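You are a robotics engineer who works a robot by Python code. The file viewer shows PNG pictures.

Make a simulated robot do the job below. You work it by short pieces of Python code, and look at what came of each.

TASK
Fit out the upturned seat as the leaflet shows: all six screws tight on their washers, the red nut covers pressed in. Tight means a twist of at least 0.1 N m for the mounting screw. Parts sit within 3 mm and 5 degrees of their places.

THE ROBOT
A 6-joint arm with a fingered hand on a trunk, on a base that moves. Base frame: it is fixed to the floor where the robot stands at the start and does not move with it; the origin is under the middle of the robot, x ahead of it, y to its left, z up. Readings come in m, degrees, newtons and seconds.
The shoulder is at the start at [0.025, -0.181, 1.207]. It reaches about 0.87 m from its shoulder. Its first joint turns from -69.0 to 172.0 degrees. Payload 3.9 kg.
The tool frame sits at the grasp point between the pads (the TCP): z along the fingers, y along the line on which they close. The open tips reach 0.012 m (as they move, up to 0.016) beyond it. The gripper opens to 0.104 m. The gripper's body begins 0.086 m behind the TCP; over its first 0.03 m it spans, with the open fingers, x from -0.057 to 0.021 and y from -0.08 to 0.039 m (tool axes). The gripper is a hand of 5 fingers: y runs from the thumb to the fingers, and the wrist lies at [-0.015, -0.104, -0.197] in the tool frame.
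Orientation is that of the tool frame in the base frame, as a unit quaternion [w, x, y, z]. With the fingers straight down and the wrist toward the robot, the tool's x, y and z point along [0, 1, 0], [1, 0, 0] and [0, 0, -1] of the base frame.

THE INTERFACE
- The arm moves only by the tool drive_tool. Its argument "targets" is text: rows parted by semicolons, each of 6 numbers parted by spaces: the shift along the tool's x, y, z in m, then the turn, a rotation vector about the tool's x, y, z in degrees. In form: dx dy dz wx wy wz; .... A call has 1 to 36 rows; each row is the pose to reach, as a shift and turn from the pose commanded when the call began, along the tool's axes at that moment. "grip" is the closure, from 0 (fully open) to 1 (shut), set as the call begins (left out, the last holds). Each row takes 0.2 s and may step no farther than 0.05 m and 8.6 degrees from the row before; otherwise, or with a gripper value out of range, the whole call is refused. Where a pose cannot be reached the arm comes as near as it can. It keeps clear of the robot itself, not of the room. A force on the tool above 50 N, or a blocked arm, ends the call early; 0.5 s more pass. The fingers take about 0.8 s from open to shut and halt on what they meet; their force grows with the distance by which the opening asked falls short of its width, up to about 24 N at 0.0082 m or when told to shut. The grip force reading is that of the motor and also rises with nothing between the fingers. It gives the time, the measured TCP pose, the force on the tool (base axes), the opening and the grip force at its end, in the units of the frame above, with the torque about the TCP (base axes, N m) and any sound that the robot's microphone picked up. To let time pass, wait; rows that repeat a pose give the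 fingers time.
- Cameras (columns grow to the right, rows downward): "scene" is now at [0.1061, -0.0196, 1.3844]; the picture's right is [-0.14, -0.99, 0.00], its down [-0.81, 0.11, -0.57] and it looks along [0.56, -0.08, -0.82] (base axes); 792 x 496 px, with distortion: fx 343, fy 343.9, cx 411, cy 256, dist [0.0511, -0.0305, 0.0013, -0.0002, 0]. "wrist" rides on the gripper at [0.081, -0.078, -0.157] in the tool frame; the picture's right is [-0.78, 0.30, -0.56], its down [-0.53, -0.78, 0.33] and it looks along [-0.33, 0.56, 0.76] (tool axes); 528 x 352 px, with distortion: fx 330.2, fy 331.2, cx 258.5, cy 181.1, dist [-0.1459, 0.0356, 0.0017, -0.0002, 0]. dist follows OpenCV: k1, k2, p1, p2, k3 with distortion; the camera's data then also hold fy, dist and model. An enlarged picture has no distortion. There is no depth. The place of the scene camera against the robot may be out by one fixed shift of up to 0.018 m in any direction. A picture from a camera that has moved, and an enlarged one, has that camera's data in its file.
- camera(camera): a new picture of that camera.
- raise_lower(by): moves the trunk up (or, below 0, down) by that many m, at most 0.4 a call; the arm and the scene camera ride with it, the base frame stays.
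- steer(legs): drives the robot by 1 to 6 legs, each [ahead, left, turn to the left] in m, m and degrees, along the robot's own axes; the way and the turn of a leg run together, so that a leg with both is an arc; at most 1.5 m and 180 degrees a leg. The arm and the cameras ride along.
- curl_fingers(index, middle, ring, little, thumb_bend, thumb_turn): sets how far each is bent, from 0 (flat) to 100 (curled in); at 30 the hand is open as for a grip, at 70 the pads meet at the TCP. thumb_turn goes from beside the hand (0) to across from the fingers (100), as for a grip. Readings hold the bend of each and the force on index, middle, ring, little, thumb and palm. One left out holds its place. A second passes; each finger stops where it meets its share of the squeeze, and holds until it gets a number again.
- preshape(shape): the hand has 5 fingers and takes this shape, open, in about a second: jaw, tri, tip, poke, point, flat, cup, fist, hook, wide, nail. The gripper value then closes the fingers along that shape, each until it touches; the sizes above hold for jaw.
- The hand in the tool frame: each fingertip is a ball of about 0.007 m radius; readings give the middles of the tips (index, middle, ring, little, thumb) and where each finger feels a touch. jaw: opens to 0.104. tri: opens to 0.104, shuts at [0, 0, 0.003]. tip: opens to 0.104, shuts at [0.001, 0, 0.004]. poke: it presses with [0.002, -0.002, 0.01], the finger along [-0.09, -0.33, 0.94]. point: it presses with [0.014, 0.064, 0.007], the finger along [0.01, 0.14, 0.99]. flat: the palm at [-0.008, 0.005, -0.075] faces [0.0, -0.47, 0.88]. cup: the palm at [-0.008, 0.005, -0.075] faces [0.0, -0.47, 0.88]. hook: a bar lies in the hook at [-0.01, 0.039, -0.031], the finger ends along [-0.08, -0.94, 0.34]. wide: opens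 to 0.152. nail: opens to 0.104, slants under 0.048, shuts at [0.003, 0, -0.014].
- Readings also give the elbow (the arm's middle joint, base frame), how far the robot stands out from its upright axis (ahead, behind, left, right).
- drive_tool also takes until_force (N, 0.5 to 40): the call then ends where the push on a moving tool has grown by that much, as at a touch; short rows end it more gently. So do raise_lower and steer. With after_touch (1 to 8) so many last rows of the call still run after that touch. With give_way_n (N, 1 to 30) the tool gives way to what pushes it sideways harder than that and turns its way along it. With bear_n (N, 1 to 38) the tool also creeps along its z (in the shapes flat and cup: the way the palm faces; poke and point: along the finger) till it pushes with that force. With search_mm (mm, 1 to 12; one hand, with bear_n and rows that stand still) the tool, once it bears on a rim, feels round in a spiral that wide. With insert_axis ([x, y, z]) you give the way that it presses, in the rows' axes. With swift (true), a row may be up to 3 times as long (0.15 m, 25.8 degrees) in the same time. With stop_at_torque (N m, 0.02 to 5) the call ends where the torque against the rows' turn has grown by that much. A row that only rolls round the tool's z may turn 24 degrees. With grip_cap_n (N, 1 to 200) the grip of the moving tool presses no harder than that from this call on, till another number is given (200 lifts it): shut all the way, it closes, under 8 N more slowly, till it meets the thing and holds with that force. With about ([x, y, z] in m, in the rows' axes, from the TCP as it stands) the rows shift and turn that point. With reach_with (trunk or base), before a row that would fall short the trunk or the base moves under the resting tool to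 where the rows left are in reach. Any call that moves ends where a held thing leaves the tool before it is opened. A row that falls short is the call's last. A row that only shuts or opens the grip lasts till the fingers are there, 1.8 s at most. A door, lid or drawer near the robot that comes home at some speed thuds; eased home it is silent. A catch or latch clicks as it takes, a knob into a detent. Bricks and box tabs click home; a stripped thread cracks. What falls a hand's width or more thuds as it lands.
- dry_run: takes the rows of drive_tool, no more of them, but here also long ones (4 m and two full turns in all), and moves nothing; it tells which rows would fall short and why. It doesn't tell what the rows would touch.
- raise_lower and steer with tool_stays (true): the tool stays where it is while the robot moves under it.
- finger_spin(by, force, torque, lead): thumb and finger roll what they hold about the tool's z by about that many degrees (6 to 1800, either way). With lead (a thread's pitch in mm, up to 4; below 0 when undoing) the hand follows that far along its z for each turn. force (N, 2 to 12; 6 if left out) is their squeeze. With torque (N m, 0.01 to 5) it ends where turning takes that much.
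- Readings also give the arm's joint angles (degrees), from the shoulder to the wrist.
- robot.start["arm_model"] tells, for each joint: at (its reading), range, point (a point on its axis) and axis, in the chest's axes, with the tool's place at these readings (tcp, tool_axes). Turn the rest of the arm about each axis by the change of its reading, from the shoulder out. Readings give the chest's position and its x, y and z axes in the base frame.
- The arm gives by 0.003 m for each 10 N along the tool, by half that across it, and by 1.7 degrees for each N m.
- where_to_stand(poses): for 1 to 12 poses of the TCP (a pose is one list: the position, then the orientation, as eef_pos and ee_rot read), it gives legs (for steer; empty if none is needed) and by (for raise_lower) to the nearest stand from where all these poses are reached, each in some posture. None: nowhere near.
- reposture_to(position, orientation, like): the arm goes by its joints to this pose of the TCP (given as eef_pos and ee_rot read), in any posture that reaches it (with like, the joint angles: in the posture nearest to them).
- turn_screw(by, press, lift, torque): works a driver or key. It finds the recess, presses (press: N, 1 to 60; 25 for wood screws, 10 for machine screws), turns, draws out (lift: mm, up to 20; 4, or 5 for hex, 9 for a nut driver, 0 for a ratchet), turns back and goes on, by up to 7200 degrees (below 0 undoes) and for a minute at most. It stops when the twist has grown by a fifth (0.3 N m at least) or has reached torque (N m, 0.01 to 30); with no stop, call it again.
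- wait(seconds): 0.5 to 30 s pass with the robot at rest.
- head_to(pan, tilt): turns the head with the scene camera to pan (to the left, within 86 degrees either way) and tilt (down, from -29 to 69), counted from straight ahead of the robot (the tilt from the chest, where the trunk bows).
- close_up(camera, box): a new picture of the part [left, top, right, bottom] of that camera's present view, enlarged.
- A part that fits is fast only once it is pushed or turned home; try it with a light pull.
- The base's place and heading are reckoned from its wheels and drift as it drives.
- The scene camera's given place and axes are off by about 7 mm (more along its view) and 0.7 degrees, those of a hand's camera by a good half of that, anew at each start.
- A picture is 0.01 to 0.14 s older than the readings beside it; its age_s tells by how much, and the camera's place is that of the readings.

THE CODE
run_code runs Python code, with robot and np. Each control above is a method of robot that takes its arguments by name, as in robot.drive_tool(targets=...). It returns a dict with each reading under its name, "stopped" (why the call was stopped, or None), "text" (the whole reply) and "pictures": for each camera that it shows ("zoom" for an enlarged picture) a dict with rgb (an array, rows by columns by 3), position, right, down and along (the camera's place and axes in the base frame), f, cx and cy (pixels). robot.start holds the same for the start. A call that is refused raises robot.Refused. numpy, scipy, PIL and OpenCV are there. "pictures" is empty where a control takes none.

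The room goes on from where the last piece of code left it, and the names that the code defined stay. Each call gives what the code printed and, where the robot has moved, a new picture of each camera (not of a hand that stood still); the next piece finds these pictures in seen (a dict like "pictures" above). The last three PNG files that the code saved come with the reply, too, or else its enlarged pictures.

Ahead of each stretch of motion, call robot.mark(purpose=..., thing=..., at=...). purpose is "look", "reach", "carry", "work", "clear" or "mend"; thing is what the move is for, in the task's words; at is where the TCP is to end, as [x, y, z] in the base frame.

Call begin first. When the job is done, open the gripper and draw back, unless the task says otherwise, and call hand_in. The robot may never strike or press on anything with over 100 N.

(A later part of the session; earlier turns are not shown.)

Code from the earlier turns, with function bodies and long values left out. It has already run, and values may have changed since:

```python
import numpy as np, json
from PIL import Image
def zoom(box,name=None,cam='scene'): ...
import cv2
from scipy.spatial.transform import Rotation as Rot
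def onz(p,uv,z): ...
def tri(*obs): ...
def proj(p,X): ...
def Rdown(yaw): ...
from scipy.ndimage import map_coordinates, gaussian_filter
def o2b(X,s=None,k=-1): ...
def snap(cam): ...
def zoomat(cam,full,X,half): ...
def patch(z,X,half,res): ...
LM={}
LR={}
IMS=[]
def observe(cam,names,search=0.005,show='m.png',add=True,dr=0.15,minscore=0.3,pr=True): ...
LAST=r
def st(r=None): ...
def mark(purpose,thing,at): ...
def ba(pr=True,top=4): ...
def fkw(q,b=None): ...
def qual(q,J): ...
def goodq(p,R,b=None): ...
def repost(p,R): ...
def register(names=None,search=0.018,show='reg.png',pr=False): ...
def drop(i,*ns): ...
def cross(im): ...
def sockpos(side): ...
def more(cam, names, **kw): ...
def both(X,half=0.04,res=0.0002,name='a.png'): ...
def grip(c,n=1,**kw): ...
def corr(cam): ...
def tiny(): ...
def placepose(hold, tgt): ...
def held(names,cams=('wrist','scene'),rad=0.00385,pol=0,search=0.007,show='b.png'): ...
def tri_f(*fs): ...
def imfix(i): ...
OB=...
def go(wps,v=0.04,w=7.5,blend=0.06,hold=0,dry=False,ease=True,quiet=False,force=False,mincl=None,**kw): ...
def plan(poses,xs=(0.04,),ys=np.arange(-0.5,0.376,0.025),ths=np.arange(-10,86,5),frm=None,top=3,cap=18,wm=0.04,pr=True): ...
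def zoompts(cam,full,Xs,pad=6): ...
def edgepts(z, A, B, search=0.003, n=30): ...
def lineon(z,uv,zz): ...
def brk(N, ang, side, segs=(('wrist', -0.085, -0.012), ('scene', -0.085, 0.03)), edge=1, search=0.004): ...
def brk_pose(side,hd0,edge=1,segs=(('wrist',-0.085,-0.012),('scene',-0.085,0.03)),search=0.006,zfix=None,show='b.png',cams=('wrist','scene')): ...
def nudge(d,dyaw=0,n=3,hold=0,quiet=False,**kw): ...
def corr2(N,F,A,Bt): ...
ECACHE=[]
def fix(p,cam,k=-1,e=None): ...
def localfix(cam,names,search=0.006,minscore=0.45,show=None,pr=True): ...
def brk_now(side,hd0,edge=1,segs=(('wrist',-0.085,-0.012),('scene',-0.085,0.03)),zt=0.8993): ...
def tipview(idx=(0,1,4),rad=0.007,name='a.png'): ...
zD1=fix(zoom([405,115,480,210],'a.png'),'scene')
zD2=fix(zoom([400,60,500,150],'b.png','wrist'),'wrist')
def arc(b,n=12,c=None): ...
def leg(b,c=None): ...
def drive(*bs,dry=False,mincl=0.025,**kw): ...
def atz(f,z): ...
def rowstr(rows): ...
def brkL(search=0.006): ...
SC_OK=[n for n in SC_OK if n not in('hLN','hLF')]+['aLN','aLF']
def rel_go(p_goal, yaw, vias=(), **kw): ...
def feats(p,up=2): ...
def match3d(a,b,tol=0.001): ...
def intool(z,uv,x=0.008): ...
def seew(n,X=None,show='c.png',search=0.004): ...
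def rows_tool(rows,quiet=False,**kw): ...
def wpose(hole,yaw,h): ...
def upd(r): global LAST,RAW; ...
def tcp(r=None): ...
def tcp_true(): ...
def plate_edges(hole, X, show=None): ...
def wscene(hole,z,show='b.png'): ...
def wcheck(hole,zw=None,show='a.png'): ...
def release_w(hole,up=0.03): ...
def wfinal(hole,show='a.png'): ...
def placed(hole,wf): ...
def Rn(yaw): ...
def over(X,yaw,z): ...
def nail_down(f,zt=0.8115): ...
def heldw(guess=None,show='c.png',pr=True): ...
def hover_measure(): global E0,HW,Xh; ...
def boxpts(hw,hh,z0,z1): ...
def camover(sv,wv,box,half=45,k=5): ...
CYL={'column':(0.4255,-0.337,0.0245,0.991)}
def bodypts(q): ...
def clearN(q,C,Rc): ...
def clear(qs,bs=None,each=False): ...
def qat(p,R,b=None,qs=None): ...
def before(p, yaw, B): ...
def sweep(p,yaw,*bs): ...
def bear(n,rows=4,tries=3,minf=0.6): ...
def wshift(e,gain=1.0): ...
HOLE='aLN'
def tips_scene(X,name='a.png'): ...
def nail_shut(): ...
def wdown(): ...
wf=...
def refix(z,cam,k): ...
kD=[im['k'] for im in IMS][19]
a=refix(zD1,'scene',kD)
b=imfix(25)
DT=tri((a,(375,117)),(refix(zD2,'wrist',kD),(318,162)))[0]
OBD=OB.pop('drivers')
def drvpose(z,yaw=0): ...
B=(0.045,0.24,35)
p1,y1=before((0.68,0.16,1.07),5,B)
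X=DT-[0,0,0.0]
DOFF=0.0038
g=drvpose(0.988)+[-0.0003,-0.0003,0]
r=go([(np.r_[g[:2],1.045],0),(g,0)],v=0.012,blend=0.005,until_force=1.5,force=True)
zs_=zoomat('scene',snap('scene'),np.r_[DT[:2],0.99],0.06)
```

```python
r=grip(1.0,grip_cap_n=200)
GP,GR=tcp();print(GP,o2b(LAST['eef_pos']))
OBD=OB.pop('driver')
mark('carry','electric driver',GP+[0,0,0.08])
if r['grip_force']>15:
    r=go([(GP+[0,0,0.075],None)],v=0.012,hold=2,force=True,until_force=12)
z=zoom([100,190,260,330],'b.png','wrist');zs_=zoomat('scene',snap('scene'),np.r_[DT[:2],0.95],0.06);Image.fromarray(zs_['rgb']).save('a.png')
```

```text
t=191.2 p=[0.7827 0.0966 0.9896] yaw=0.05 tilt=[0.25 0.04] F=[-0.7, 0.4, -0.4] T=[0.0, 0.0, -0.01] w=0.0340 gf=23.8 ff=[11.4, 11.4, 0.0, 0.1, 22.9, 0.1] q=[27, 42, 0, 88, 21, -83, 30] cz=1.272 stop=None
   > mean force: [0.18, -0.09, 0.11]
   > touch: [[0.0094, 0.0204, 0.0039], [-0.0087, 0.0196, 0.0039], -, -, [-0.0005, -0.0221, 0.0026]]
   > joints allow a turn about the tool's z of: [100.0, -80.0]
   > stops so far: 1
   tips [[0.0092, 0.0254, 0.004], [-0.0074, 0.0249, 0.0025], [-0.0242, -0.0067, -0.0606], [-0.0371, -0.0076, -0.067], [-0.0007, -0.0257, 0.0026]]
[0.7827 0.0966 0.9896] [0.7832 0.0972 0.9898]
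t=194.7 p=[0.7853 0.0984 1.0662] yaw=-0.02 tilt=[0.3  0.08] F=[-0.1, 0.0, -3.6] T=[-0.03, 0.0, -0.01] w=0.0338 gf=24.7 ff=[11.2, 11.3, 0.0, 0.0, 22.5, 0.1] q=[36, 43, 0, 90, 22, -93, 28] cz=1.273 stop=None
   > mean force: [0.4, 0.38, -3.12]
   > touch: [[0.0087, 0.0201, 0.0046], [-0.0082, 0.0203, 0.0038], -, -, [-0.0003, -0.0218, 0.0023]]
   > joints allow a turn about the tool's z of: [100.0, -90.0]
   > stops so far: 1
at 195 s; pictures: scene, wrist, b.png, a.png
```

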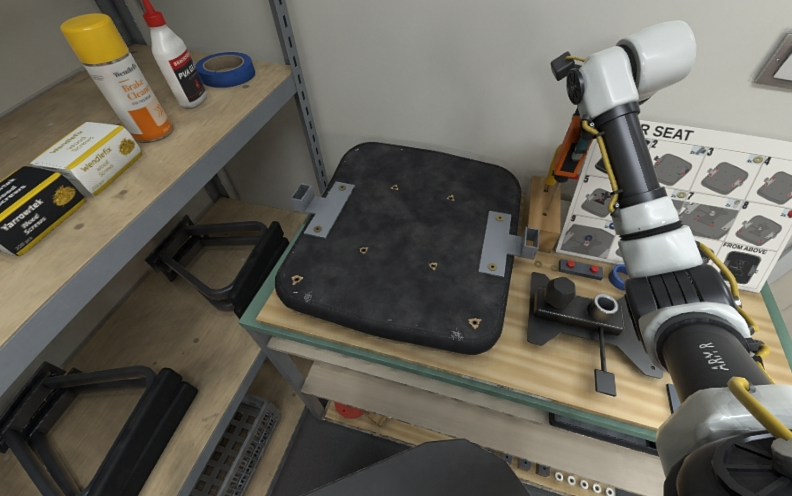

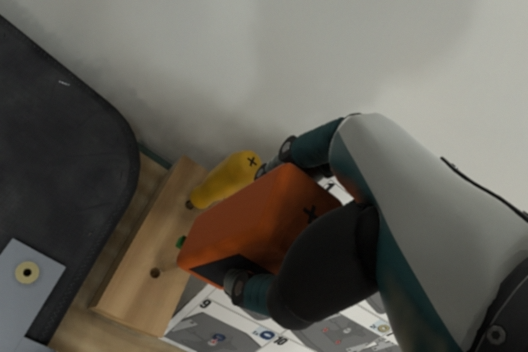

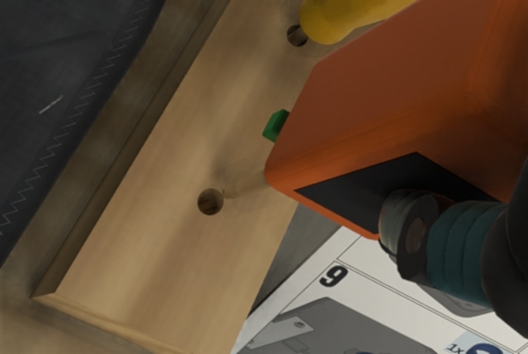

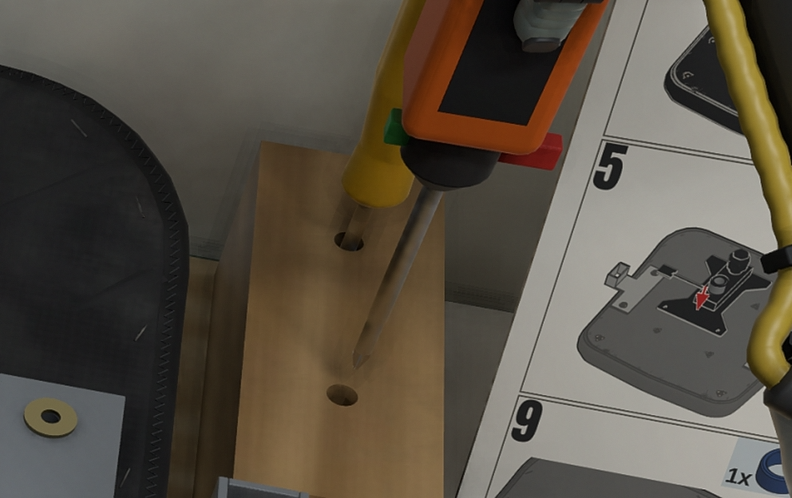

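```python
localfix('scene',['mRF','mLF','mRN','mLN','vRN','vRF','cR','cL'],0.003,0.6)
LM['dh']=np.array([DT[0],DT[1],0.8847]);LR['dh']=(0.0047,1)
o=observe('scene',['dh'],search=0.004,add=False,show=None,dr=0.15);LM['dh']=o['dh']['C'];LR['dh']=(o['dh']['r'],1)
localfix('wrist',['vRF','dh'])
p,R=tcp_true();X=p+R@np.array([0.004,0,0.165])
def crop(z,X,half,name,k=300):
    u=proj(z,X)[0];s=z['f']/np.dot(X-z['position'],z['along']);a=k/2/(half*s);M=np.array([[a,0,k/2-a*u[0]],[0,a,k/2-a*u[1]]])
    im=cv2.warpAffine(np.ascontiguousarray(z['rgb']),M,(k,k),flags=cv2.INTER_CUBIC).astype(float);lo,hi=np.percentile(im,1),np.percentile(im,99.5)
    im=np.clip((im-lo)/(hi-lo)*255,0,255).astype(np.uint8);c=dict(z);c.update(rgb=im,f=z['f']*a,cx=a*z['cx']+M[0,2],cy=a*z['cy']+M[1,2]);c.pop('fy',None);return c
def ticks(im,step=50):
    im=im.copy()
    for t in range(0,im.shape[0],step):
        for u in range(0,im.shape[1],step): cv2.circle(im,(u,t),1,(0,255,255),-1)
    return im
def pair(X,half=0.012,name='a.png',k=400):
    C={}
    for cam in('wrist','scene'):
        z=zoomat(cam,snap(cam),X,half)
        if z is not None: C[cam]=crop(z,X,half,None,k)
    Image.fromarray(np.hstack([ticks(c['rgb']) for c in C.values()])).save(name);return C
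C=pair(X,0.014)
```

```text
localfix scene ['mRN', 'mLN', 'vRN', 'vRF', 'cR', 'cL'] e/sig [ 0.3  0.   0.5 -0.2  0.6  0.1] max res 0.4
dh [0.7847 0.1012 0.8847] d(mm)=[0.45 0.84] r=5.44 s=0.86
localfix wrist ['vRF', 'dh'] e/sig [-0.9  1.7  2.7 -0.9 -0.4 -0.1] max res 1.1
at 195 s; pictures: a.png
```

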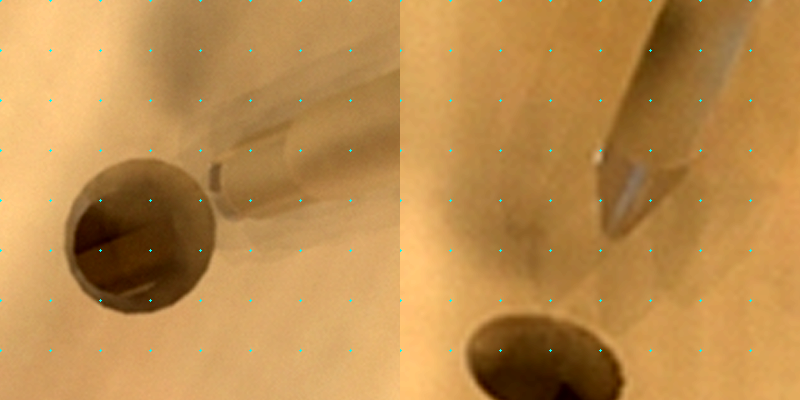

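```python
T,er=tri((C['wrist'],(216,194)),(C['scene'],(211,238)));p,R=tcp_true();TIP=R.T@(T-p);print(T,er,TIP)
ECACHE.pop();C=pair(X,0.014,name='m.png');T,er=tri((C['wrist'],(216,194)),(C['scene'],(211,238)));p,R=tcp_true();TIP=R.T@(T-p);print(T,er,TIP)
print({n:LM[n] for n in['s1','s2','s3','s4','s5','s6','vRN','vRF','vLN','vLF']})
L=TIP[2]
for n in['s1','s3','s4','s6']:
  for y in(-45,0,45):
    print(n,y,end=' ');plan([(LM[n]+[0,0,L-0.003],y),(LM[n]+[0,0,L+0.11],y)],xs=(0.04,-0.02),ys=np.arange(-0.1,0.38,0.025),ths=np.arange(-30,40,5),frm=(0.04,0.25,30),cap=16,wm=0.08,top=1)
for n in['vRN','vRF','vLN','vLF']:
  for y in(-45,0,45):
    print(n,y,end=' ');plan([(LM[n]+[0,0,L],y),(LM[n]+[0,0,L+0.045],y)],xs=(0.04,-0.02),ys=np.arange(-0.1,0.38,0.025),ths=np.arange(0,90,5),frm=(0.04,0.25,10),cap=16,wm=0.08,top=1)
tiny()
```

```text
[0.7868 0.1001 0.8958] [0.00011689982814016012, 0.00011689982814023754] [0.0018 0.0021 0.1701]
[0.7868 0.1001 0.8958] [0.00011103519491913028, 0.00011103519491911936] [0.0015 0.0006 0.1703]
{'s1': array([ 0.4547, -0.1569,  0.8356]), 's2': array([ 0.4545, -0.2019,  0.8356]), 's3': array([ 0.4542, -0.2469,  0.8356]), 's4': array([ 0.4147, -0.1567,  0.8356]), 's5': array([ 0.4145, -0.2017,  0.8356]), 's6': array([ 0.4142, -0.2467,  0.8356]), 'vRN': array([0.5874, 0.2022, 0.9011]), 'vRF': array([0.7291, 0.2019, 0.9011]), 'vLN': array([0.5899, 0.5822, 0.9011]), 'vLF': array([0.7314, 0.5821, 0.9011])}
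s1 -45 [ -0.02    0.375 -20.   ] margin 16 clr 0.216 [[45, 9, 0, 77, -6, -86, 20], [57, 9, 0, 78, -7, -99, 16]]
s1 0 [-0.02   0.325 -5.   ] margin 17 clr 0.178 [[23, 45, 0, 100, 47, -82, 3], [38, 47, 0, 102, 51, -97, 5]]
s1 45 [-0.02  0.25  0.  ] margin 16 clr 0.149 [[22, 53, 0, 99, 78, -86, -33], [37, 55, 0, 100, 82, -99, -25]]
s3 -45 [-0.02  0.35 -5.  ] margin 17 clr 0.156 [[31, 41, 0, 84, 18, -84, 32], [46, 41, 0, 85, 18, -98, 27]]
s3 0 [-0.02  0.25 -5.  ] margin 17 clr 0.135 [[23, 47, 0, 98, 49, -81, 2], [38, 49, 0, 100, 52, -96, 4]]
s3 45 [-0.02   0.175  0.   ] margin 16 clr 0.123 [[23, 55, 0, 96, 79, -85, -35], [38, 57, 0, 98, 83, -99, -27]]
s4 -45 [ -0.02    0.375 -25.   ] margin 13 clr 0.223 [[43, 5, 0, 82, -7, -89, 16], [55, 5, 0, 83, -8, -102, 13]]
s4 0 [ -0.02   0.35 -10.  ] margin 17 clr 0.188 [[24, 44, 0, 101, 49, -83, -1], [39, 46, 0, 102, 53, -98, 2]]
s4 45 [  0.04    0.325 -10.   ] margin 15 clr 0.154 [[21, 57, 0, 99, 86, -87, -42], [36, 60, 0, 100, 91, -100, -33]]
s6 -45 [-0.02   0.375 -5.   ] margin 16 clr 0.165 [[22, 51, 0, 89, 28, -81, 37], [37, 53, 0, 91, 30, -96, 32]]
s6 0 [ -0.02    0.275 -10.   ] margin 17 clr 0.145 [[25, 45, 0, 98, 50, -82, -3], [39, 47, 0, 100, 54, -97, 0]]
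s6 45 [  0.04    0.225 -10.   ] margin 15 clr 0.127 [[20, 57, 0, 101, 86, -86, -40], [35, 60, 0, 102, 92, -99, -32]]
vRN -45 [-0.02   0.375 10.   ] margin 4 clr 0.141 [[47, -6, 0, 86, -37, -106, 40], [53, -6, 0, 85, -37, -111, 37]]
vRN 0 [-0.02   0.375  5.   ] margin 8 clr 0.145 [[45, -3, 0, 95, -6, -102, 3], [51, -2, 0, 94, -6, -107, 3]]
vRN 45 [-0.02   0.325 25.   ] margin 14 clr 0.185 [[30, 44, 0, 111, 56, -95, 0], [36, 44, 0, 111, 58, -101, 1]]
vRF -45 [-0.02   0.325 20.   ] margin 17 clr 0.198 [[66, 5, 0, 46, -30, -91, 55], [71, 5, 0, 45, -30, -94, 53]]
vRF 0 [ 0.04   0.325 15.   ] margin 16 clr 0.123 [[52, 6, 0, 80, -4, -95, 11], [57, 6, 0, 80, -4, -99, 10]]
vRF 45 [ 0.04  0.3  10.  ] margin 16 clr 0.167 [[60, 6, 0, 67, 25, -95, -29], [65, 6, 0, 66, 25, -99, -28]]
vLN -45 [ 0.04  0.15 65.  ] margin -2 clr -0.004 [[79, -2, 0, 19, -36, -108, 104], [84, -2, 0, 17, -37, -110, 102]]
vLN 0 [-0.02  0.15 65.  ] margin 17 clr 0.060 [[63, 5, 0, 52, -30, -94, 54], [68, 5, 0, 51, -30, -97, 52]]
vLN 45 [-0.02   0.225 55.   ] margin 17 clr 0.128 [[53, 6, 0, 78, 0, -93, 7], [58, 6, 0, 78, 0, -98, 6]]
vLF -45 [ 0.04  0.25 65.  ] margin -7 clr -0.014 [[78, 14, 0, 19, -34, -99, 92], [83, 14, 0, 16, -36, -101, 90]]
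vLF 0 [-0.02  0.35 45.  ] margin 18 clr 0.049 [[68, 6, 0, 42, -21, -80, 38], [73, 6, 0, 41, -21, -84, 36]]
vLF 45 [ 0.04  0.35 40.  ] margin 17 clr 0.121 [[59, 5, 0, 66, 8, -88, -6], [64, 5, 0, 66, 8, -92, -6]]
at 195 s; pictures: m.png
```

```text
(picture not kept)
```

```python
OB['mechplate']=((0.42,-0.125,0.8),(0.66,0.125,0.835));OB['scrplate']=((0.398,-0.268,0.8),(0.472,-0.136,0.822))
DRVH=[((0.0016,0.001,0.168),0.003),((0.002,0,0.13),0.005),((0.003,0,0.085),0.013),((0.004,0,0.04),0.03),((0.004,0,0.0),0.03)]
HELD=list(DRVH)
def tpose(X,yaw,h,tip=None): return np.array(X)+[0,0,h]-Rdown(yaw)@(TIP if tip is None else tip)
S='s1';YS=25;B=(-0.01,0.27,-2)
print(goodq(tpose(LM[S],YS,0),YS,B),goodq(tpose(LM[S],YS,0.13),YS,B))
p1,y1=before(tpose(LM[S],YS,0.12),YS,B);sweep(p1,y1,B)
Q=go([(tcp()[0]+[-0.02,0,0.06],5),(p1,y1)],dry=True)
```

```text
(array([ 16.9319,  55.507 ,   0.    , 105.4545,  68.2426, -77.8589, -12.0839]), np.float64(13.854649783719784)) (array([ 35.6984,  57.2229,   0.    , 106.1862,  73.8405, -95.2612,  -6.3138]), np.float64(13.302697023893435))
[0.675 0.18  1.126] 62 q [ 34.  58.   0. 107.  74. -93.  -7.] err 0.0002 qual 13 (np.float64(0.024961535558759355), 'held-sockR at step 2')
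rows 11, model err 0.0001, quality 12 (end 13), clearance 0.026 held-block at step 0, end q [34, 58, 0, 107, 74, -93, -7]
every row is in reach
at 195 s; pictures: scene, wrist
```

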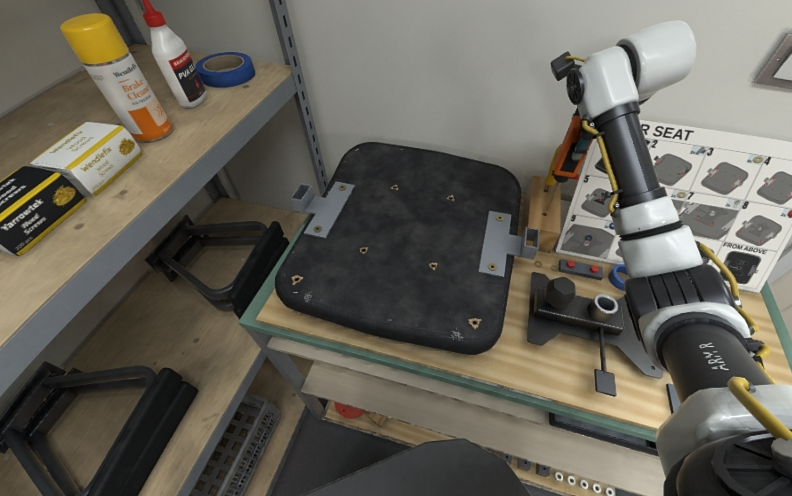

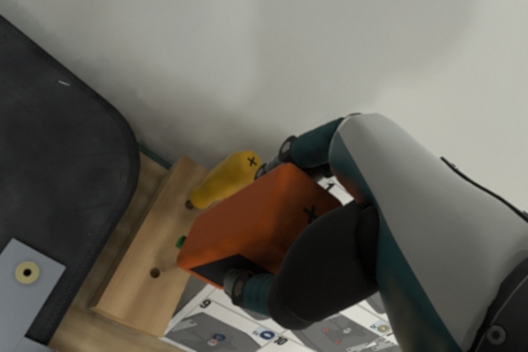

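```python
YS=40;B=(-0.01,0.26,0)
p1,y1=before(tpose(LM[S],YS,0.125),YS,B);sweep(p1,y1,B)
mark('reach','mounting screw',tpose(LM[S],YS,0.006))
r=go([(tcp()[0]+[-0.02,0,0.06],5),(p1,y1)],mincl=0.005,quiet=True)
r=drive(B,mincl=0.02)
o=register(show=None);ba(pr=False)
r=go([(tpose(LM[S],YS,0.009),YS)],v=0.03,mincl=0.005)
def near_screw(S,name='a.png'):
    others=[n for n in['s1','s2','s3','s4','s5','s6'] if n in SC_OK]
    localfix('scene',others+['kN','kF','cR','mRN'],0.003,0.6)
    localfix('wrist',others+['kN'],0.006,0.6,show='b.png')
    p,R=tcp_true();print('expected tip - screw',((p+R@TIP-LM[S])*1000).round(2))
    return pair(LM[S]+[0,0,0.004],0.014,name)
C=near_screw(S)
```

```text
[0.667 0.167 1.131] 75 q [ 35.  61.   0. 102.  85. -95. -20.] err 0.0000 qual 14 (np.float64(0.029963896967667773), 'held-sockR at step 1')
sweep clearance 0.032 held-sockR at step 1, base max x 0.046, tcp x max 0.665 end [ 0.452 -0.158  1.129] yaw 40 | base [-0.0083  0.2563  0.1923]
t=200.0 p=[ 0.4562 -0.1608  1.128 ] yaw=39.65 tilt=[-0.34 -0.06] F=[0.4, 0.5, -2.6] T=[0.01, -0.01, 0.02] w=0.0322 gf=23.8 ff=[11.1, 11.4, 0.0, 0.0, 22.6, 0.0] q=[35, 60, 0, 104, 84, -96, -18] cz=1.273 stop=None
   > touch: [[0.009, 0.0198, 0.0035], [-0.0103, 0.02, 0.0047], -, -, [-0.0003, -0.0221, 0.0028]]
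   > stops so far: 1
registered on 18/18: shift at base [-1.1 -2.5] mm, turn 0.63 deg, rms 0.15 mm; out: []
t=201.7 p=[ 0.4539 -0.1579  1.0175] yaw=39.84 tilt=[ 0.11 -0.27] F=[0.1, -0.6, -3.1] T=[0.02, -0.02, 0.02] w=0.0324 gf=23.3 ff=[11.1, 11.4, 0.1, 0.0, 22.4, 0.0] q=[16, 62, 0, 105, 82, -78, -24] cz=1.272 stop=None
   > touch: [[0.0094, 0.0197, 0.0044], [-0.0101, 0.0197, 0.0041], -, -, [-0.0001, -0.0223, 0.003]]
   > joints allow a turn about the tool's z of: [110.0, -40.0]
   > stops so far: 1
localfix scene ['s1', 's2', 's3', 's4', 's5', 's6', 'kN', 'kF', 'cR', 'mRN'] e/sig [ 0.1 -0.2 -0.   0.3 -0.3 -0.2] max res 0.6
localfix wrist ['s1', 's2', 's4', 's5', 'kN'] e/sig [ 1.3 -1.6  0.6  1.3  0.7 -0.9] max res 1.0
expected tip - screw [ 1.31  1.5  11.59]
at 202 s; pictures: scene, wrist, b.png, a.png
```

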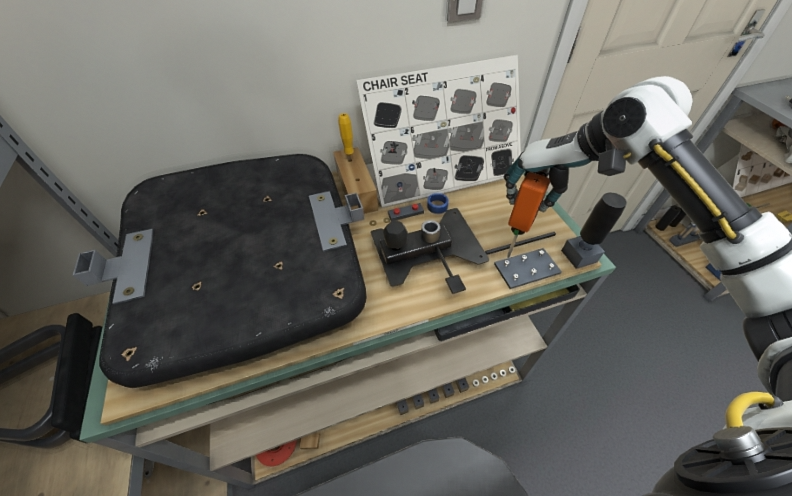

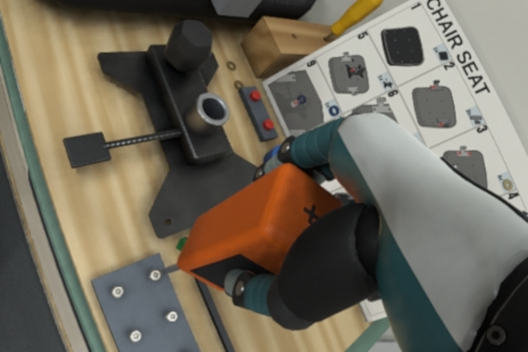

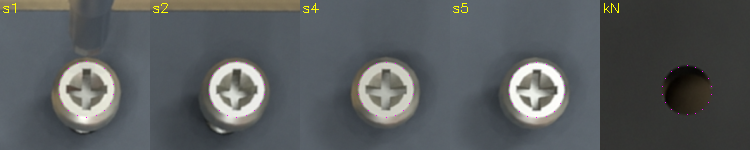

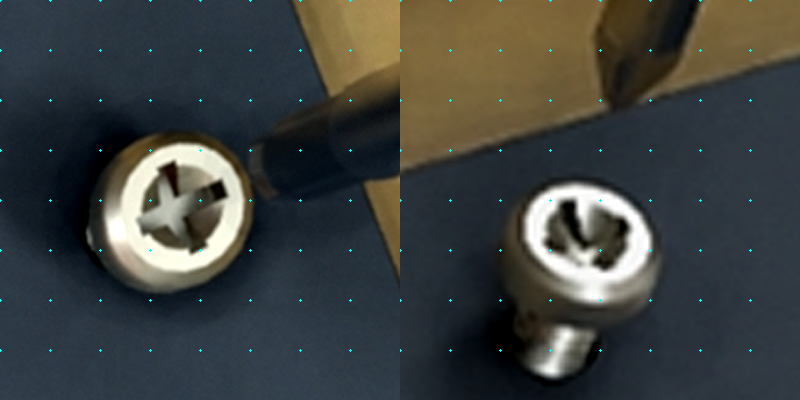

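```python
T,er=tri((C['wrist'],(256,173)),(C['scene'],(217,110)));p,R=tcp_true();print((T-LM[S])*1000,er,R.T@(T-p))
TIP=R.T@(T-p)
d=LM[S]+[0,0,0.0055]-T;r=nudge(d,0,n=3)
C=near_screw(S)
```

```text
[ 1.1268  0.3349 12.9974] [1.3422845928640654e-05, 1.3422845928488e-05] [ 0.0007 -0.0003  0.1689]
t=202.5 p=[ 0.4542 -0.1582  1.0098] yaw=39.80 tilt=[ 0.15 -0.2 ] F=[0.0, 0.6, -3.8] T=[-0.02, -0.01, 0.0] w=0.0324 gf=23.9 ff=[11.1, 11.3, 0.1, 0.0, 22.5, 0.0] q=[15, 62, 0, 105, 81, -77, -24] cz=1.272 stop=None
   > touch: [[0.0099, 0.0202, 0.0045], [-0.0096, 0.0198, 0.0039], -, -, [-0.0001, -0.0223, 0.003]]
   > joints allow a turn about the tool's z of: [110.0, -40.0]
   > stops so far: 1
localfix scene ['s1', 's2', 's3', 's4', 's5', 's6', 'kN', 'kF', 'cR', 'mRN'] e/sig [ 0.1 -0.2  0.1  0.5 -0.5 -0.3] max res 0.4
localfix wrist ['s1', 's2', 's4', 's5', 'kN'] e/sig [ 1.5 -0.8  0.8  1.   0.9 -0.9] max res 2.5
expected tip - screw [0.62 0.69 5.09]
at 202 s; pictures: scene, wrist, b.png, a.png
```

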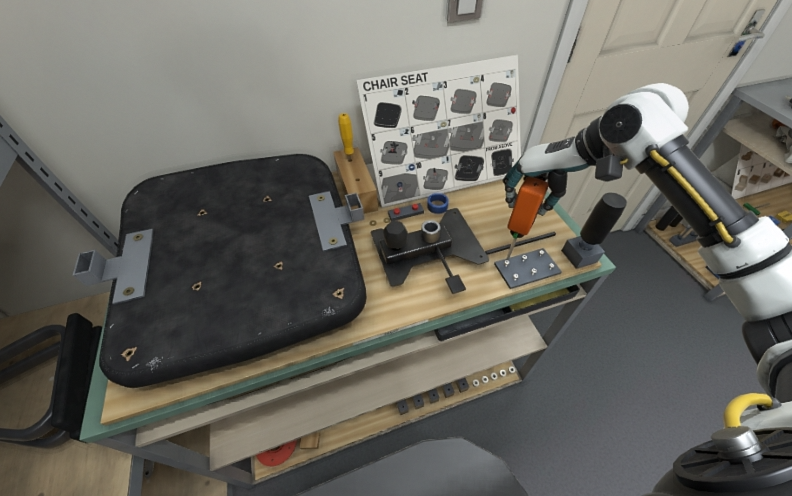

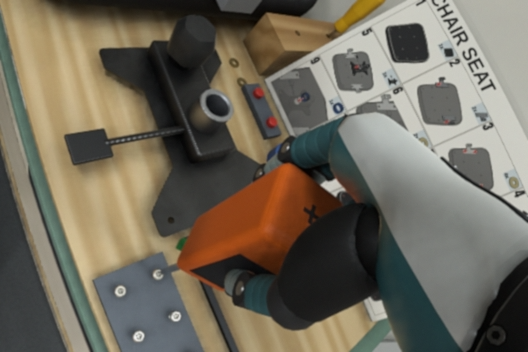

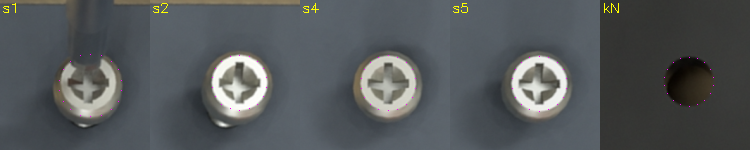

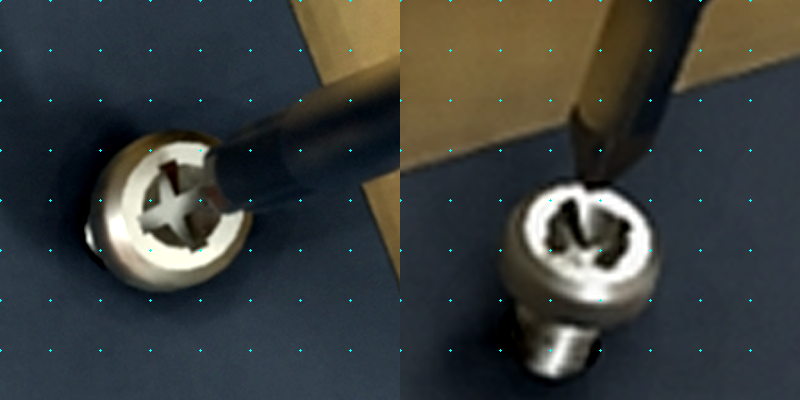

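```python
T,er=tri((C['wrist'],(211,187)),(C['scene'],(191,186)));print((T-LM[S])*1000,er)
mark('work','mounting screw',tcp()[0]+[0,0,0.012])
try:
    r=upd(robot.turn_screw(by=360,press=6,lift=20));st(r)
except robot.Refused as ex: print('refused',ex)
p,R=tcp();C=pair(p+R@TIP+[0,0,-0.008],0.022)
```

```text
[0.7262 0.5293 4.9268] [1.2614876707349089e-05, 1.2614876707412635e-05]
t=277.3 p=[ 0.4494 -0.1548  1.0413] yaw=39.82 tilt=[ 0.63 -0.99] F=[0.6, 0.2, -3.6] T=[0.02, 0.01, 0.0] w=0.0319 gf=23.9 ff=[10.8, 12.7, 0.0, 0.1, 23.6, 0.1] q=[16, 66, 0, 108, 84, -77, -21] cz=1.272 stop=nothing hangs on the bit
   > mean force: [0.17, 0.13, -3.16]
   > touch: [[0.0091, 0.0203, 0.004], [-0.0074, 0.0202, 0.0039], -, -, [-0.0011, -0.0215, 0.0028]]
   > stops so far: 1
   > turned: 0.0
at 277 s; pictures: scene, wrist, a.png
```

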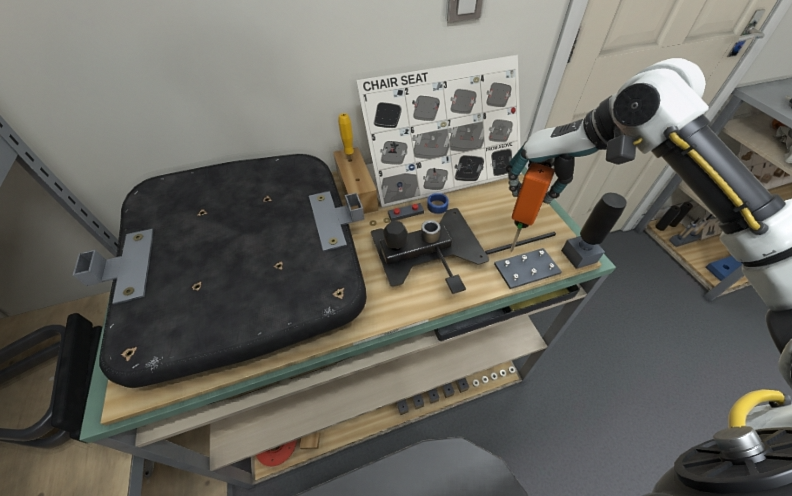

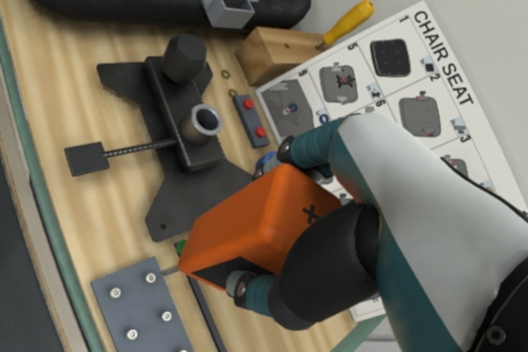

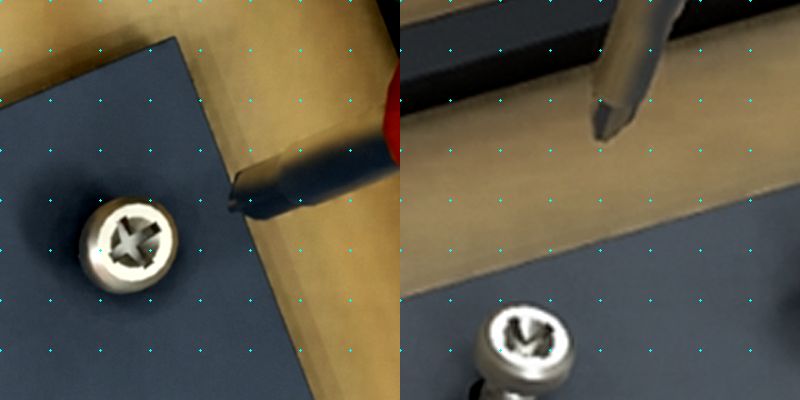

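```python
print(r['text'])
others=['s1','s2','s3','s4','s5','s6']
localfix('scene',others[1:]+['kN','kF','cR','mRN'],0.003,0.6);localfix('wrist',others[1:]+['kN'],0.006,0.6)
o=observe('wrist',['s1','s2','s4','s5'],search=0.004,add=False,show='b.png',dr=0.05);o2=observe('scene',['s1'],search=0.004,add=False,show=None,dr=0.05);print(tri_f(o['s1'],o2['s1']))
p,R=tcp_true();C=pair(p+R@TIP+[0,0,0.003],0.008)
```

```text
clock: 277.3
eef_pos: [0.4556, -0.1558, 1.0418]
ee_rot: [0.009, 0.425, 0.905, -0.004]
force: [0.6, 0.2, -3.6]
mean force: [0.17, 0.13, -3.16]
wrist_torque: [0.02, 0.01, 0.0]
grip_width: 0.0319
grip_force: 23.9
shape: tri
bend: [57.0, 56.0, 100.0, 100.0, 58.0, 100.0]
finger forces: [10.8, 12.7, 0.0, 0.1, 23.6, 0.1]
fingertips: [[0.0101, 0.024, 0.0036], [-0.0082, 0.025, 0.0039], [-0.025, -0.0037, -0.0665], [-0.0366, -0.0047, -0.0699], [-0.0007, -0.0256, 0.0033]]
touch: [[0.0091, 0.0203, 0.004], [-0.0074, 0.0202, 0.0039], -, -, [-0.0011, -0.0215, 0.0028]]
joint angles: [16.4, 66.0, 0.0, 107.7, 83.8, -76.9, -21.3]
elbow: [0.0798, -0.2296, 1.1508]
trunk travel left (down, up): [-0.376, 0.081]
robot x, y, heading: [-0.0033, 0.2537, 0.7]
stands out: [0.514, 0.304, 0.286, 0.562]
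chest position: [-0.0283, 0.2469, 1.2717]
chest axes: [[0.9998, 0.0089, -0.0196], [-0.0088, 1.0, 0.0042], [0.0197, -0.0041, 0.9998]]
head pan, tilt: [-19.9, 50.0]
stops so far: 1
turned: 0.0
stopped: nothing hangs on the bit
localfix scene ['s2', 's3', 's4', 's5', 's6', 'kN', 'kF', 'cR', 'mRN'] e/sig [ 0.1 -0.3  0.   0.5 -0.3 -0.2] max res 0.5
localfix wrist ['s2', 's4', 's5', 'kN'] e/sig [ 1.6 -1.7  0.6  1.1  0.7 -0.8] max res 0.9
s1 [ 0.4543 -0.1577  0.8356] d(mm)=[-0.45 -0.75] r=4.37 s=0.70
s2 [ 0.4545 -0.2019  0.8356] d(mm)=[ 0.02 -0.05] r=4.38 s=0.79
s4 [ 0.4146 -0.1568  0.8356] d(mm)=[-0.07 -0.04] r=4.36 s=0.80
s5 [ 0.4144 -0.2017  0.8356] d(mm)=[-0.05 -0.01] r=4.36 s=0.84
s1 [ 0.4543 -0.1577  0.8356] d(mm)=[-0.38 -0.82] r=4.38 s=0.65
(array([ 0.4542, -0.1577,  0.8357]), [0.02, 0.02])
at 277 s; pictures: b.png, a.png
```

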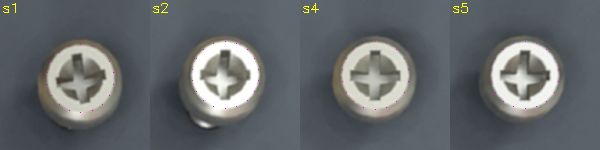

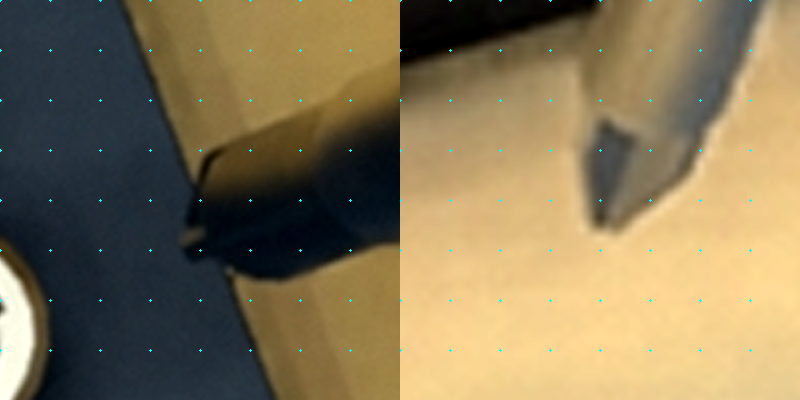

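```python
LM['s1']=o['s1']['C'].copy()
T,er=tri((C['wrist'],(188,243)),(C['scene'],(206,228)));p,R=tcp_true();print((T-LM[S])*1000,er,'in tool',R.T@(T-p),'tool z',R[:,2])
TIP=R.T@(T-p)
def bitmodel(T,ax,ang,r0=0.0007,r1=0.003,h=0.005):
    a=np.cross(ax,[0,1,0]);a/=np.linalg.norm(a);a=a*np.sign(a[0]);b=np.cross([0,0,1],a);out=[]
    for k in range(4):
        t=np.radians(ang+90*k);u=a*np.cos(t)+b*np.sin(t);out.append((T+u*r0,T-ax*h+u*r1))
    return out
def drawbit(C,T,ax,angs,name='a.png'):
    rows=[]
    for ang in angs:
        ims=[]
        for c in C.values():
            im=c['rgb'].copy()
            if ang is not None:
                for A,Bq in bitmodel(T,ax,ang): u=proj(c,[A,Bq]);cv2.line(im,tuple(u[0].round().astype(int)),tuple(u[1].round().astype(int)),(255,0,255),1)
            ims.append(im[60:340,90:370])
        rows.append(np.vstack(ims))
    Image.fromarray(np.hstack(rows)).save(name)
def avgpair(X,half,k=400,n=1):
    C={}
    for cam in('wrist','scene'):
        z=zoomat(cam,snap(cam),X,half);c=crop(z,X,half,None,k);g=(c['rgb']/255.)**0.6;c['rgb']=(g*255).astype(np.uint8);C[cam]=c
    return C
C2=avgpair(T+[0,0,0.002],0.007);drawbit(C2,T,R[:,2],[None,0,25,55])
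```

```text
[-1.1795  0.9918 36.9869] [0.00025443257590045625, 0.0002544325759005392] in tool [-0.0005 -0.001   0.1688] tool z [ 0.0161 -0.0124 -0.9998]
at 277 s; pictures: a.png
```

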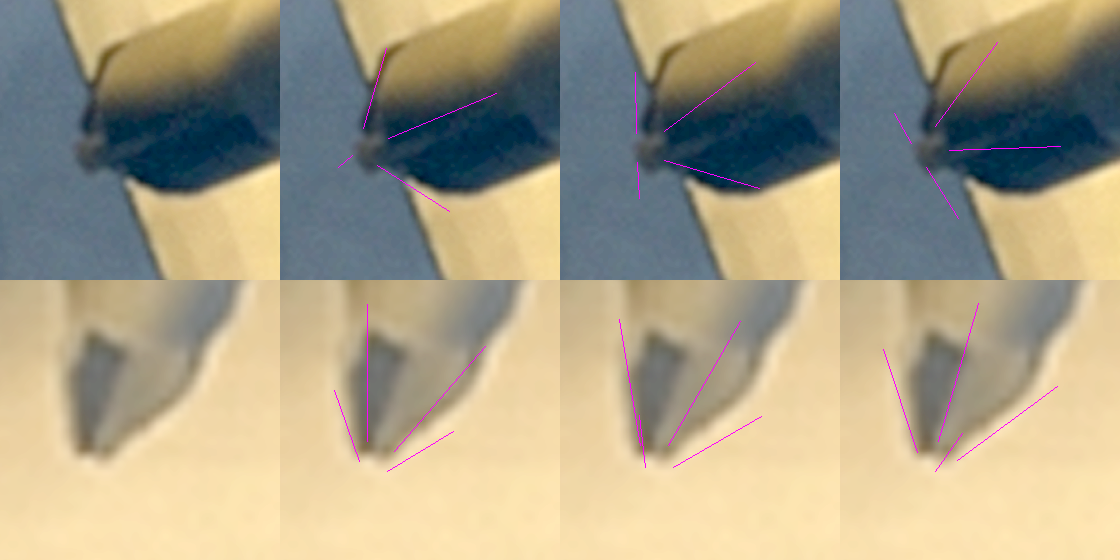

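```python
def drv_top():
    p,R=tcp_true();X=p+R@np.array([0.004,-0.001,-0.051]);z=zoomat('wrist',snap('wrist'),X,0.008);im,n=patch(z,X,0.008,0.0001)
    g=im[...,0].astype(float);m=g<0.55*np.median(g[n-60:n+60,n-60:n+60]);I,J=np.mgrid[-n:n+1,-n:n+1];lab,k=__import__('scipy.ndimage').ndimage.label(m&(np.hypot(I,J)<70))
    best=max(range(1,k+1),key=lambda j:((lab==j)&(np.hypot(I,J)<35)).sum());mm=(lab==best).astype(float)
    w=gaussian_filter(mm,14);i,j=np.unravel_index(w.argmax(),w.shape);C=np.array([X[0]-(i-n)*0.0001,X[1]-(j-n)*0.0001,X[2]]);return R.T@(C-p),im
TOP,im=drv_top();print(TOP);Image.fromarray(im).save('b.png')
def Rdrv(yaw):
    a=TIP-TOP;a/=np.linalg.norm(a);v=np.cross(a,[0,0,1.]);return Rdown(yaw)@Rot.from_rotvec(v).as_matrix()
def tipgo(X,h,yaw,via=(),**kw):
    R=Rdrv(yaw);return rel_go(np.array(X)+[0,0,h]-R@TIP,R,vias=[(np.array(X)+v-R@TIP,R) for v in via],**kw)
mark('mend','mounting screw',tpose(LM[S],YS,0))
r=tipgo(LM[S],0.003,YS,v=0.015,mincl=-0.01)
SC_OK.remove('s1')
C=near_screw(S)
```

```text
[ 0.0032 -0.0001 -0.051 ]
t=278.5 p=[ 0.4558 -0.1593  1.0054] yaw=39.80 tilt=[-0.33  0.55] F=[-0.2, 0.6, -3.3] T=[-0.03, 0.01, 0.01] w=0.0319 gf=23.5 ff=[10.8, 12.8, 0.0, 0.0, 23.6, 0.0] q=[17, 60, 0, 103, 81, -78, -25] cz=1.272 stop=None
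   > touch: [[0.009, 0.0199, 0.005], [-0.0084, 0.0197, 0.0044], -, -, [-0.0012, -0.0218, 0.0026]]
   > joints allow a turn about the tool's z of: [110.0, -40.0]
   > stops so far: 1
localfix scene ['s2', 's3', 's4', 's5', 's6', 'kN', 'kF', 'cR', 'mRN'] e/sig [ 0.1 -0.2  0.   0.5 -0.4 -0.3] max res 0.5
localfix wrist ['s2', 's4', 's5', 'kN'] e/sig [ 1.6 -2.   0.9  1.   0.8 -0. ] max res 0.6
expected tip - screw [2.62 1.16 1.63]
at 279 s; pictures: scene, wrist, b.png, a.png
```

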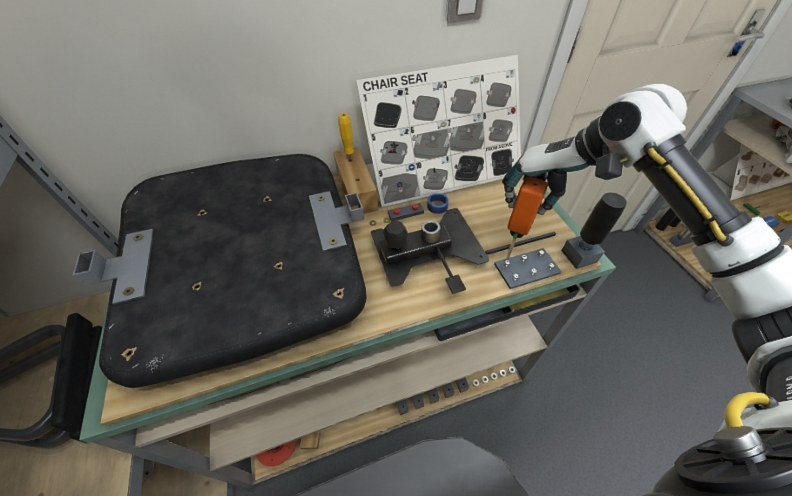

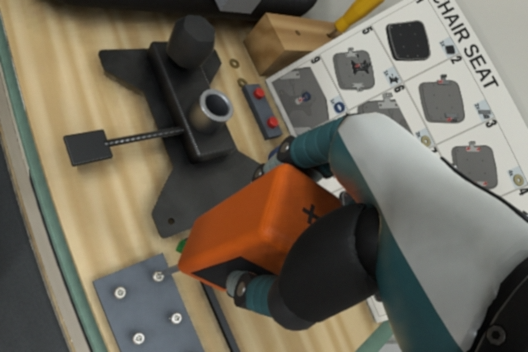

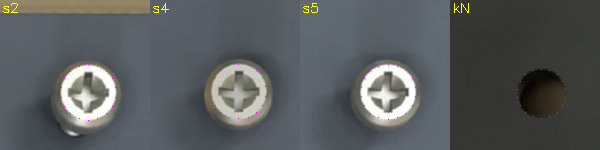

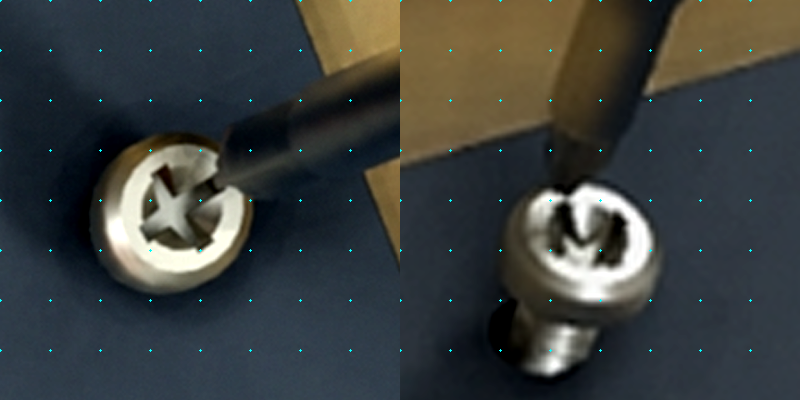

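```python
T,er=tri((C['wrist'],(213,185)),(C['scene'],(168,192)));print((T-LM[S])*1000,er)
d=LM[S]-T;d[2]=0;p,R=tcp();v=R.T@d
r=rows_tool([v*0.6,v,v],quiet=True)
C=near_screw(S,'c.png')
p,R=tcp_true();e=p+R@TIP-LM[S]
if np.linalg.norm(e[:2])<0.0012:
    v=R.T@np.array([-e[0],-e[1],0])*0.7
    r=rows_tool([v]*8,bear_n=4);C=near_screw(S)
```

```text
[2.1117 0.6467 2.2533] [0.000310348919829, 0.0003103489198290784]
localfix scene ['s2', 's3', 's4', 's5', 's6', 'kN', 'kF', 'cR', 'mRN'] e/sig [ 0.1 -0.3  0.   0.6 -0.3 -0.2] max res 0.5
localfix wrist ['s2', 's4', 's5', 'kN'] e/sig [ 2.3 -2.   1.1  1.   1.  -0.2] max res 0.4
expected tip - screw [0.15 0.67 2.81]
t=281.0 p=[ 0.454  -0.1597  1.0008] yaw=39.88 tilt=[-0.23  0.6 ] F=[-0.1, 0.0, 2.5] T=[0.01, -0.01, 0.0] w=0.0319 gf=23.6 ff=[11.0, 12.9, 0.0, 0.0, 24.0, 0.1] q=[15, 61, 0, 103, 81, -77, -26] cz=1.272 stop=None
   > mean force: [0.09, -0.16, -1.14]
   > touch: [[0.0092, 0.02, 0.0047], [-0.0082, 0.0201, 0.0037], -, -, [0.0, -0.0216, 0.003]]
   > joints allow a turn about the tool's z of: [110.0, -40.0]
   > stops so far: 1
localfix scene ['s2', 's3', 's4', 's5', 's6', 'kN', 'kF', 'cR', 'mRN'] e/sig [ 0.1 -0.3  0.   0.5 -0.3 -0.1] max res 0.5
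localfix wrist ['s2', 's4', 's5', 'kN'] e/sig [ 1.1 -0.6  0.3  0.8  0.6 -0.8] max res 0.9
expected tip - screw [-0.38  0.12 -3.84]
at 281 s; pictures: scene, wrist, c.png, b.png, a.png
```

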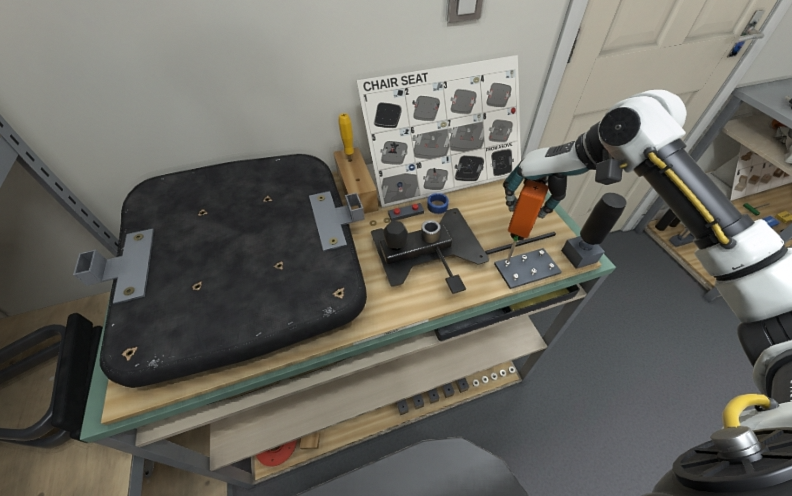

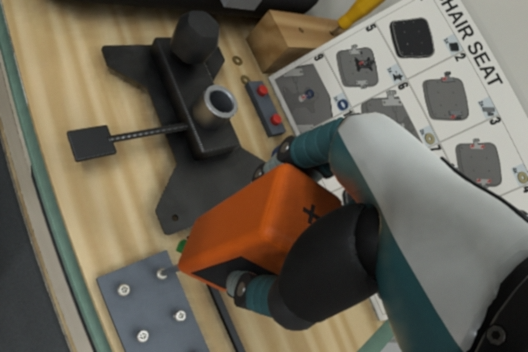

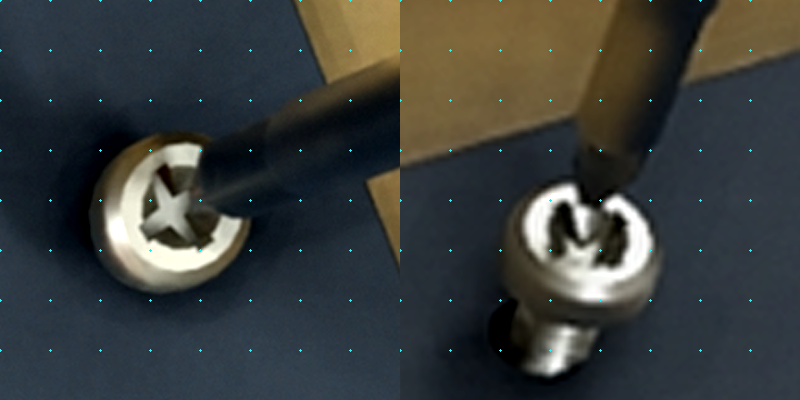

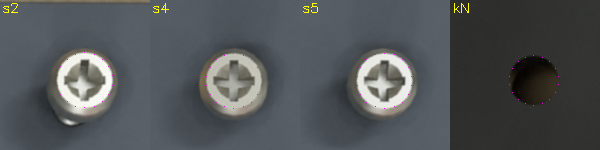

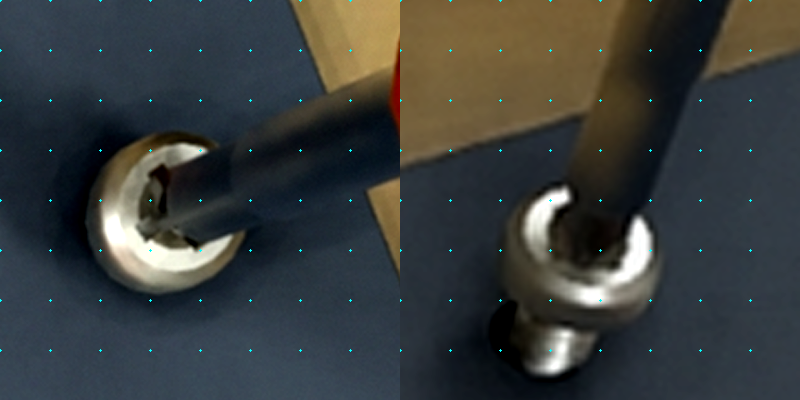

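```python
p,R=tcp();u=R.T@np.array([0,0,1.])
mark('carry','mounting screw',p+[0,0,0.02])
r=rows_tool([u*h for h in(0.0015,0.003,0.005,0.007,0.01,0.013,0.017,0.02)])
p,R=tcp();C=pair(p+R@TIP+[0,0,-0.008],0.022)
```

```text
t=283.1 p=[ 0.4539 -0.1605  1.0174] yaw=39.81 tilt=[-0.34  0.56] F=[-1.2, -0.5, -3.2] T=[-0.02, -0.02, 0.02] w=0.0319 gf=24.4 ff=[10.8, 12.8, 0.1, 0.1, 23.6, 0.0] q=[17, 63, 0, 104, 83, -78, -24] cz=1.272 stop=None
   > touch: [[0.0093, 0.0195, 0.004], [-0.0076, 0.0206, 0.0049], -, -, [-0.0016, -0.0215, 0.0035]]
   > joints allow a turn about the tool's z of: [100.0, -40.0]
   > stops so far: 1
at 283 s; pictures: scene, wrist, a.png
```

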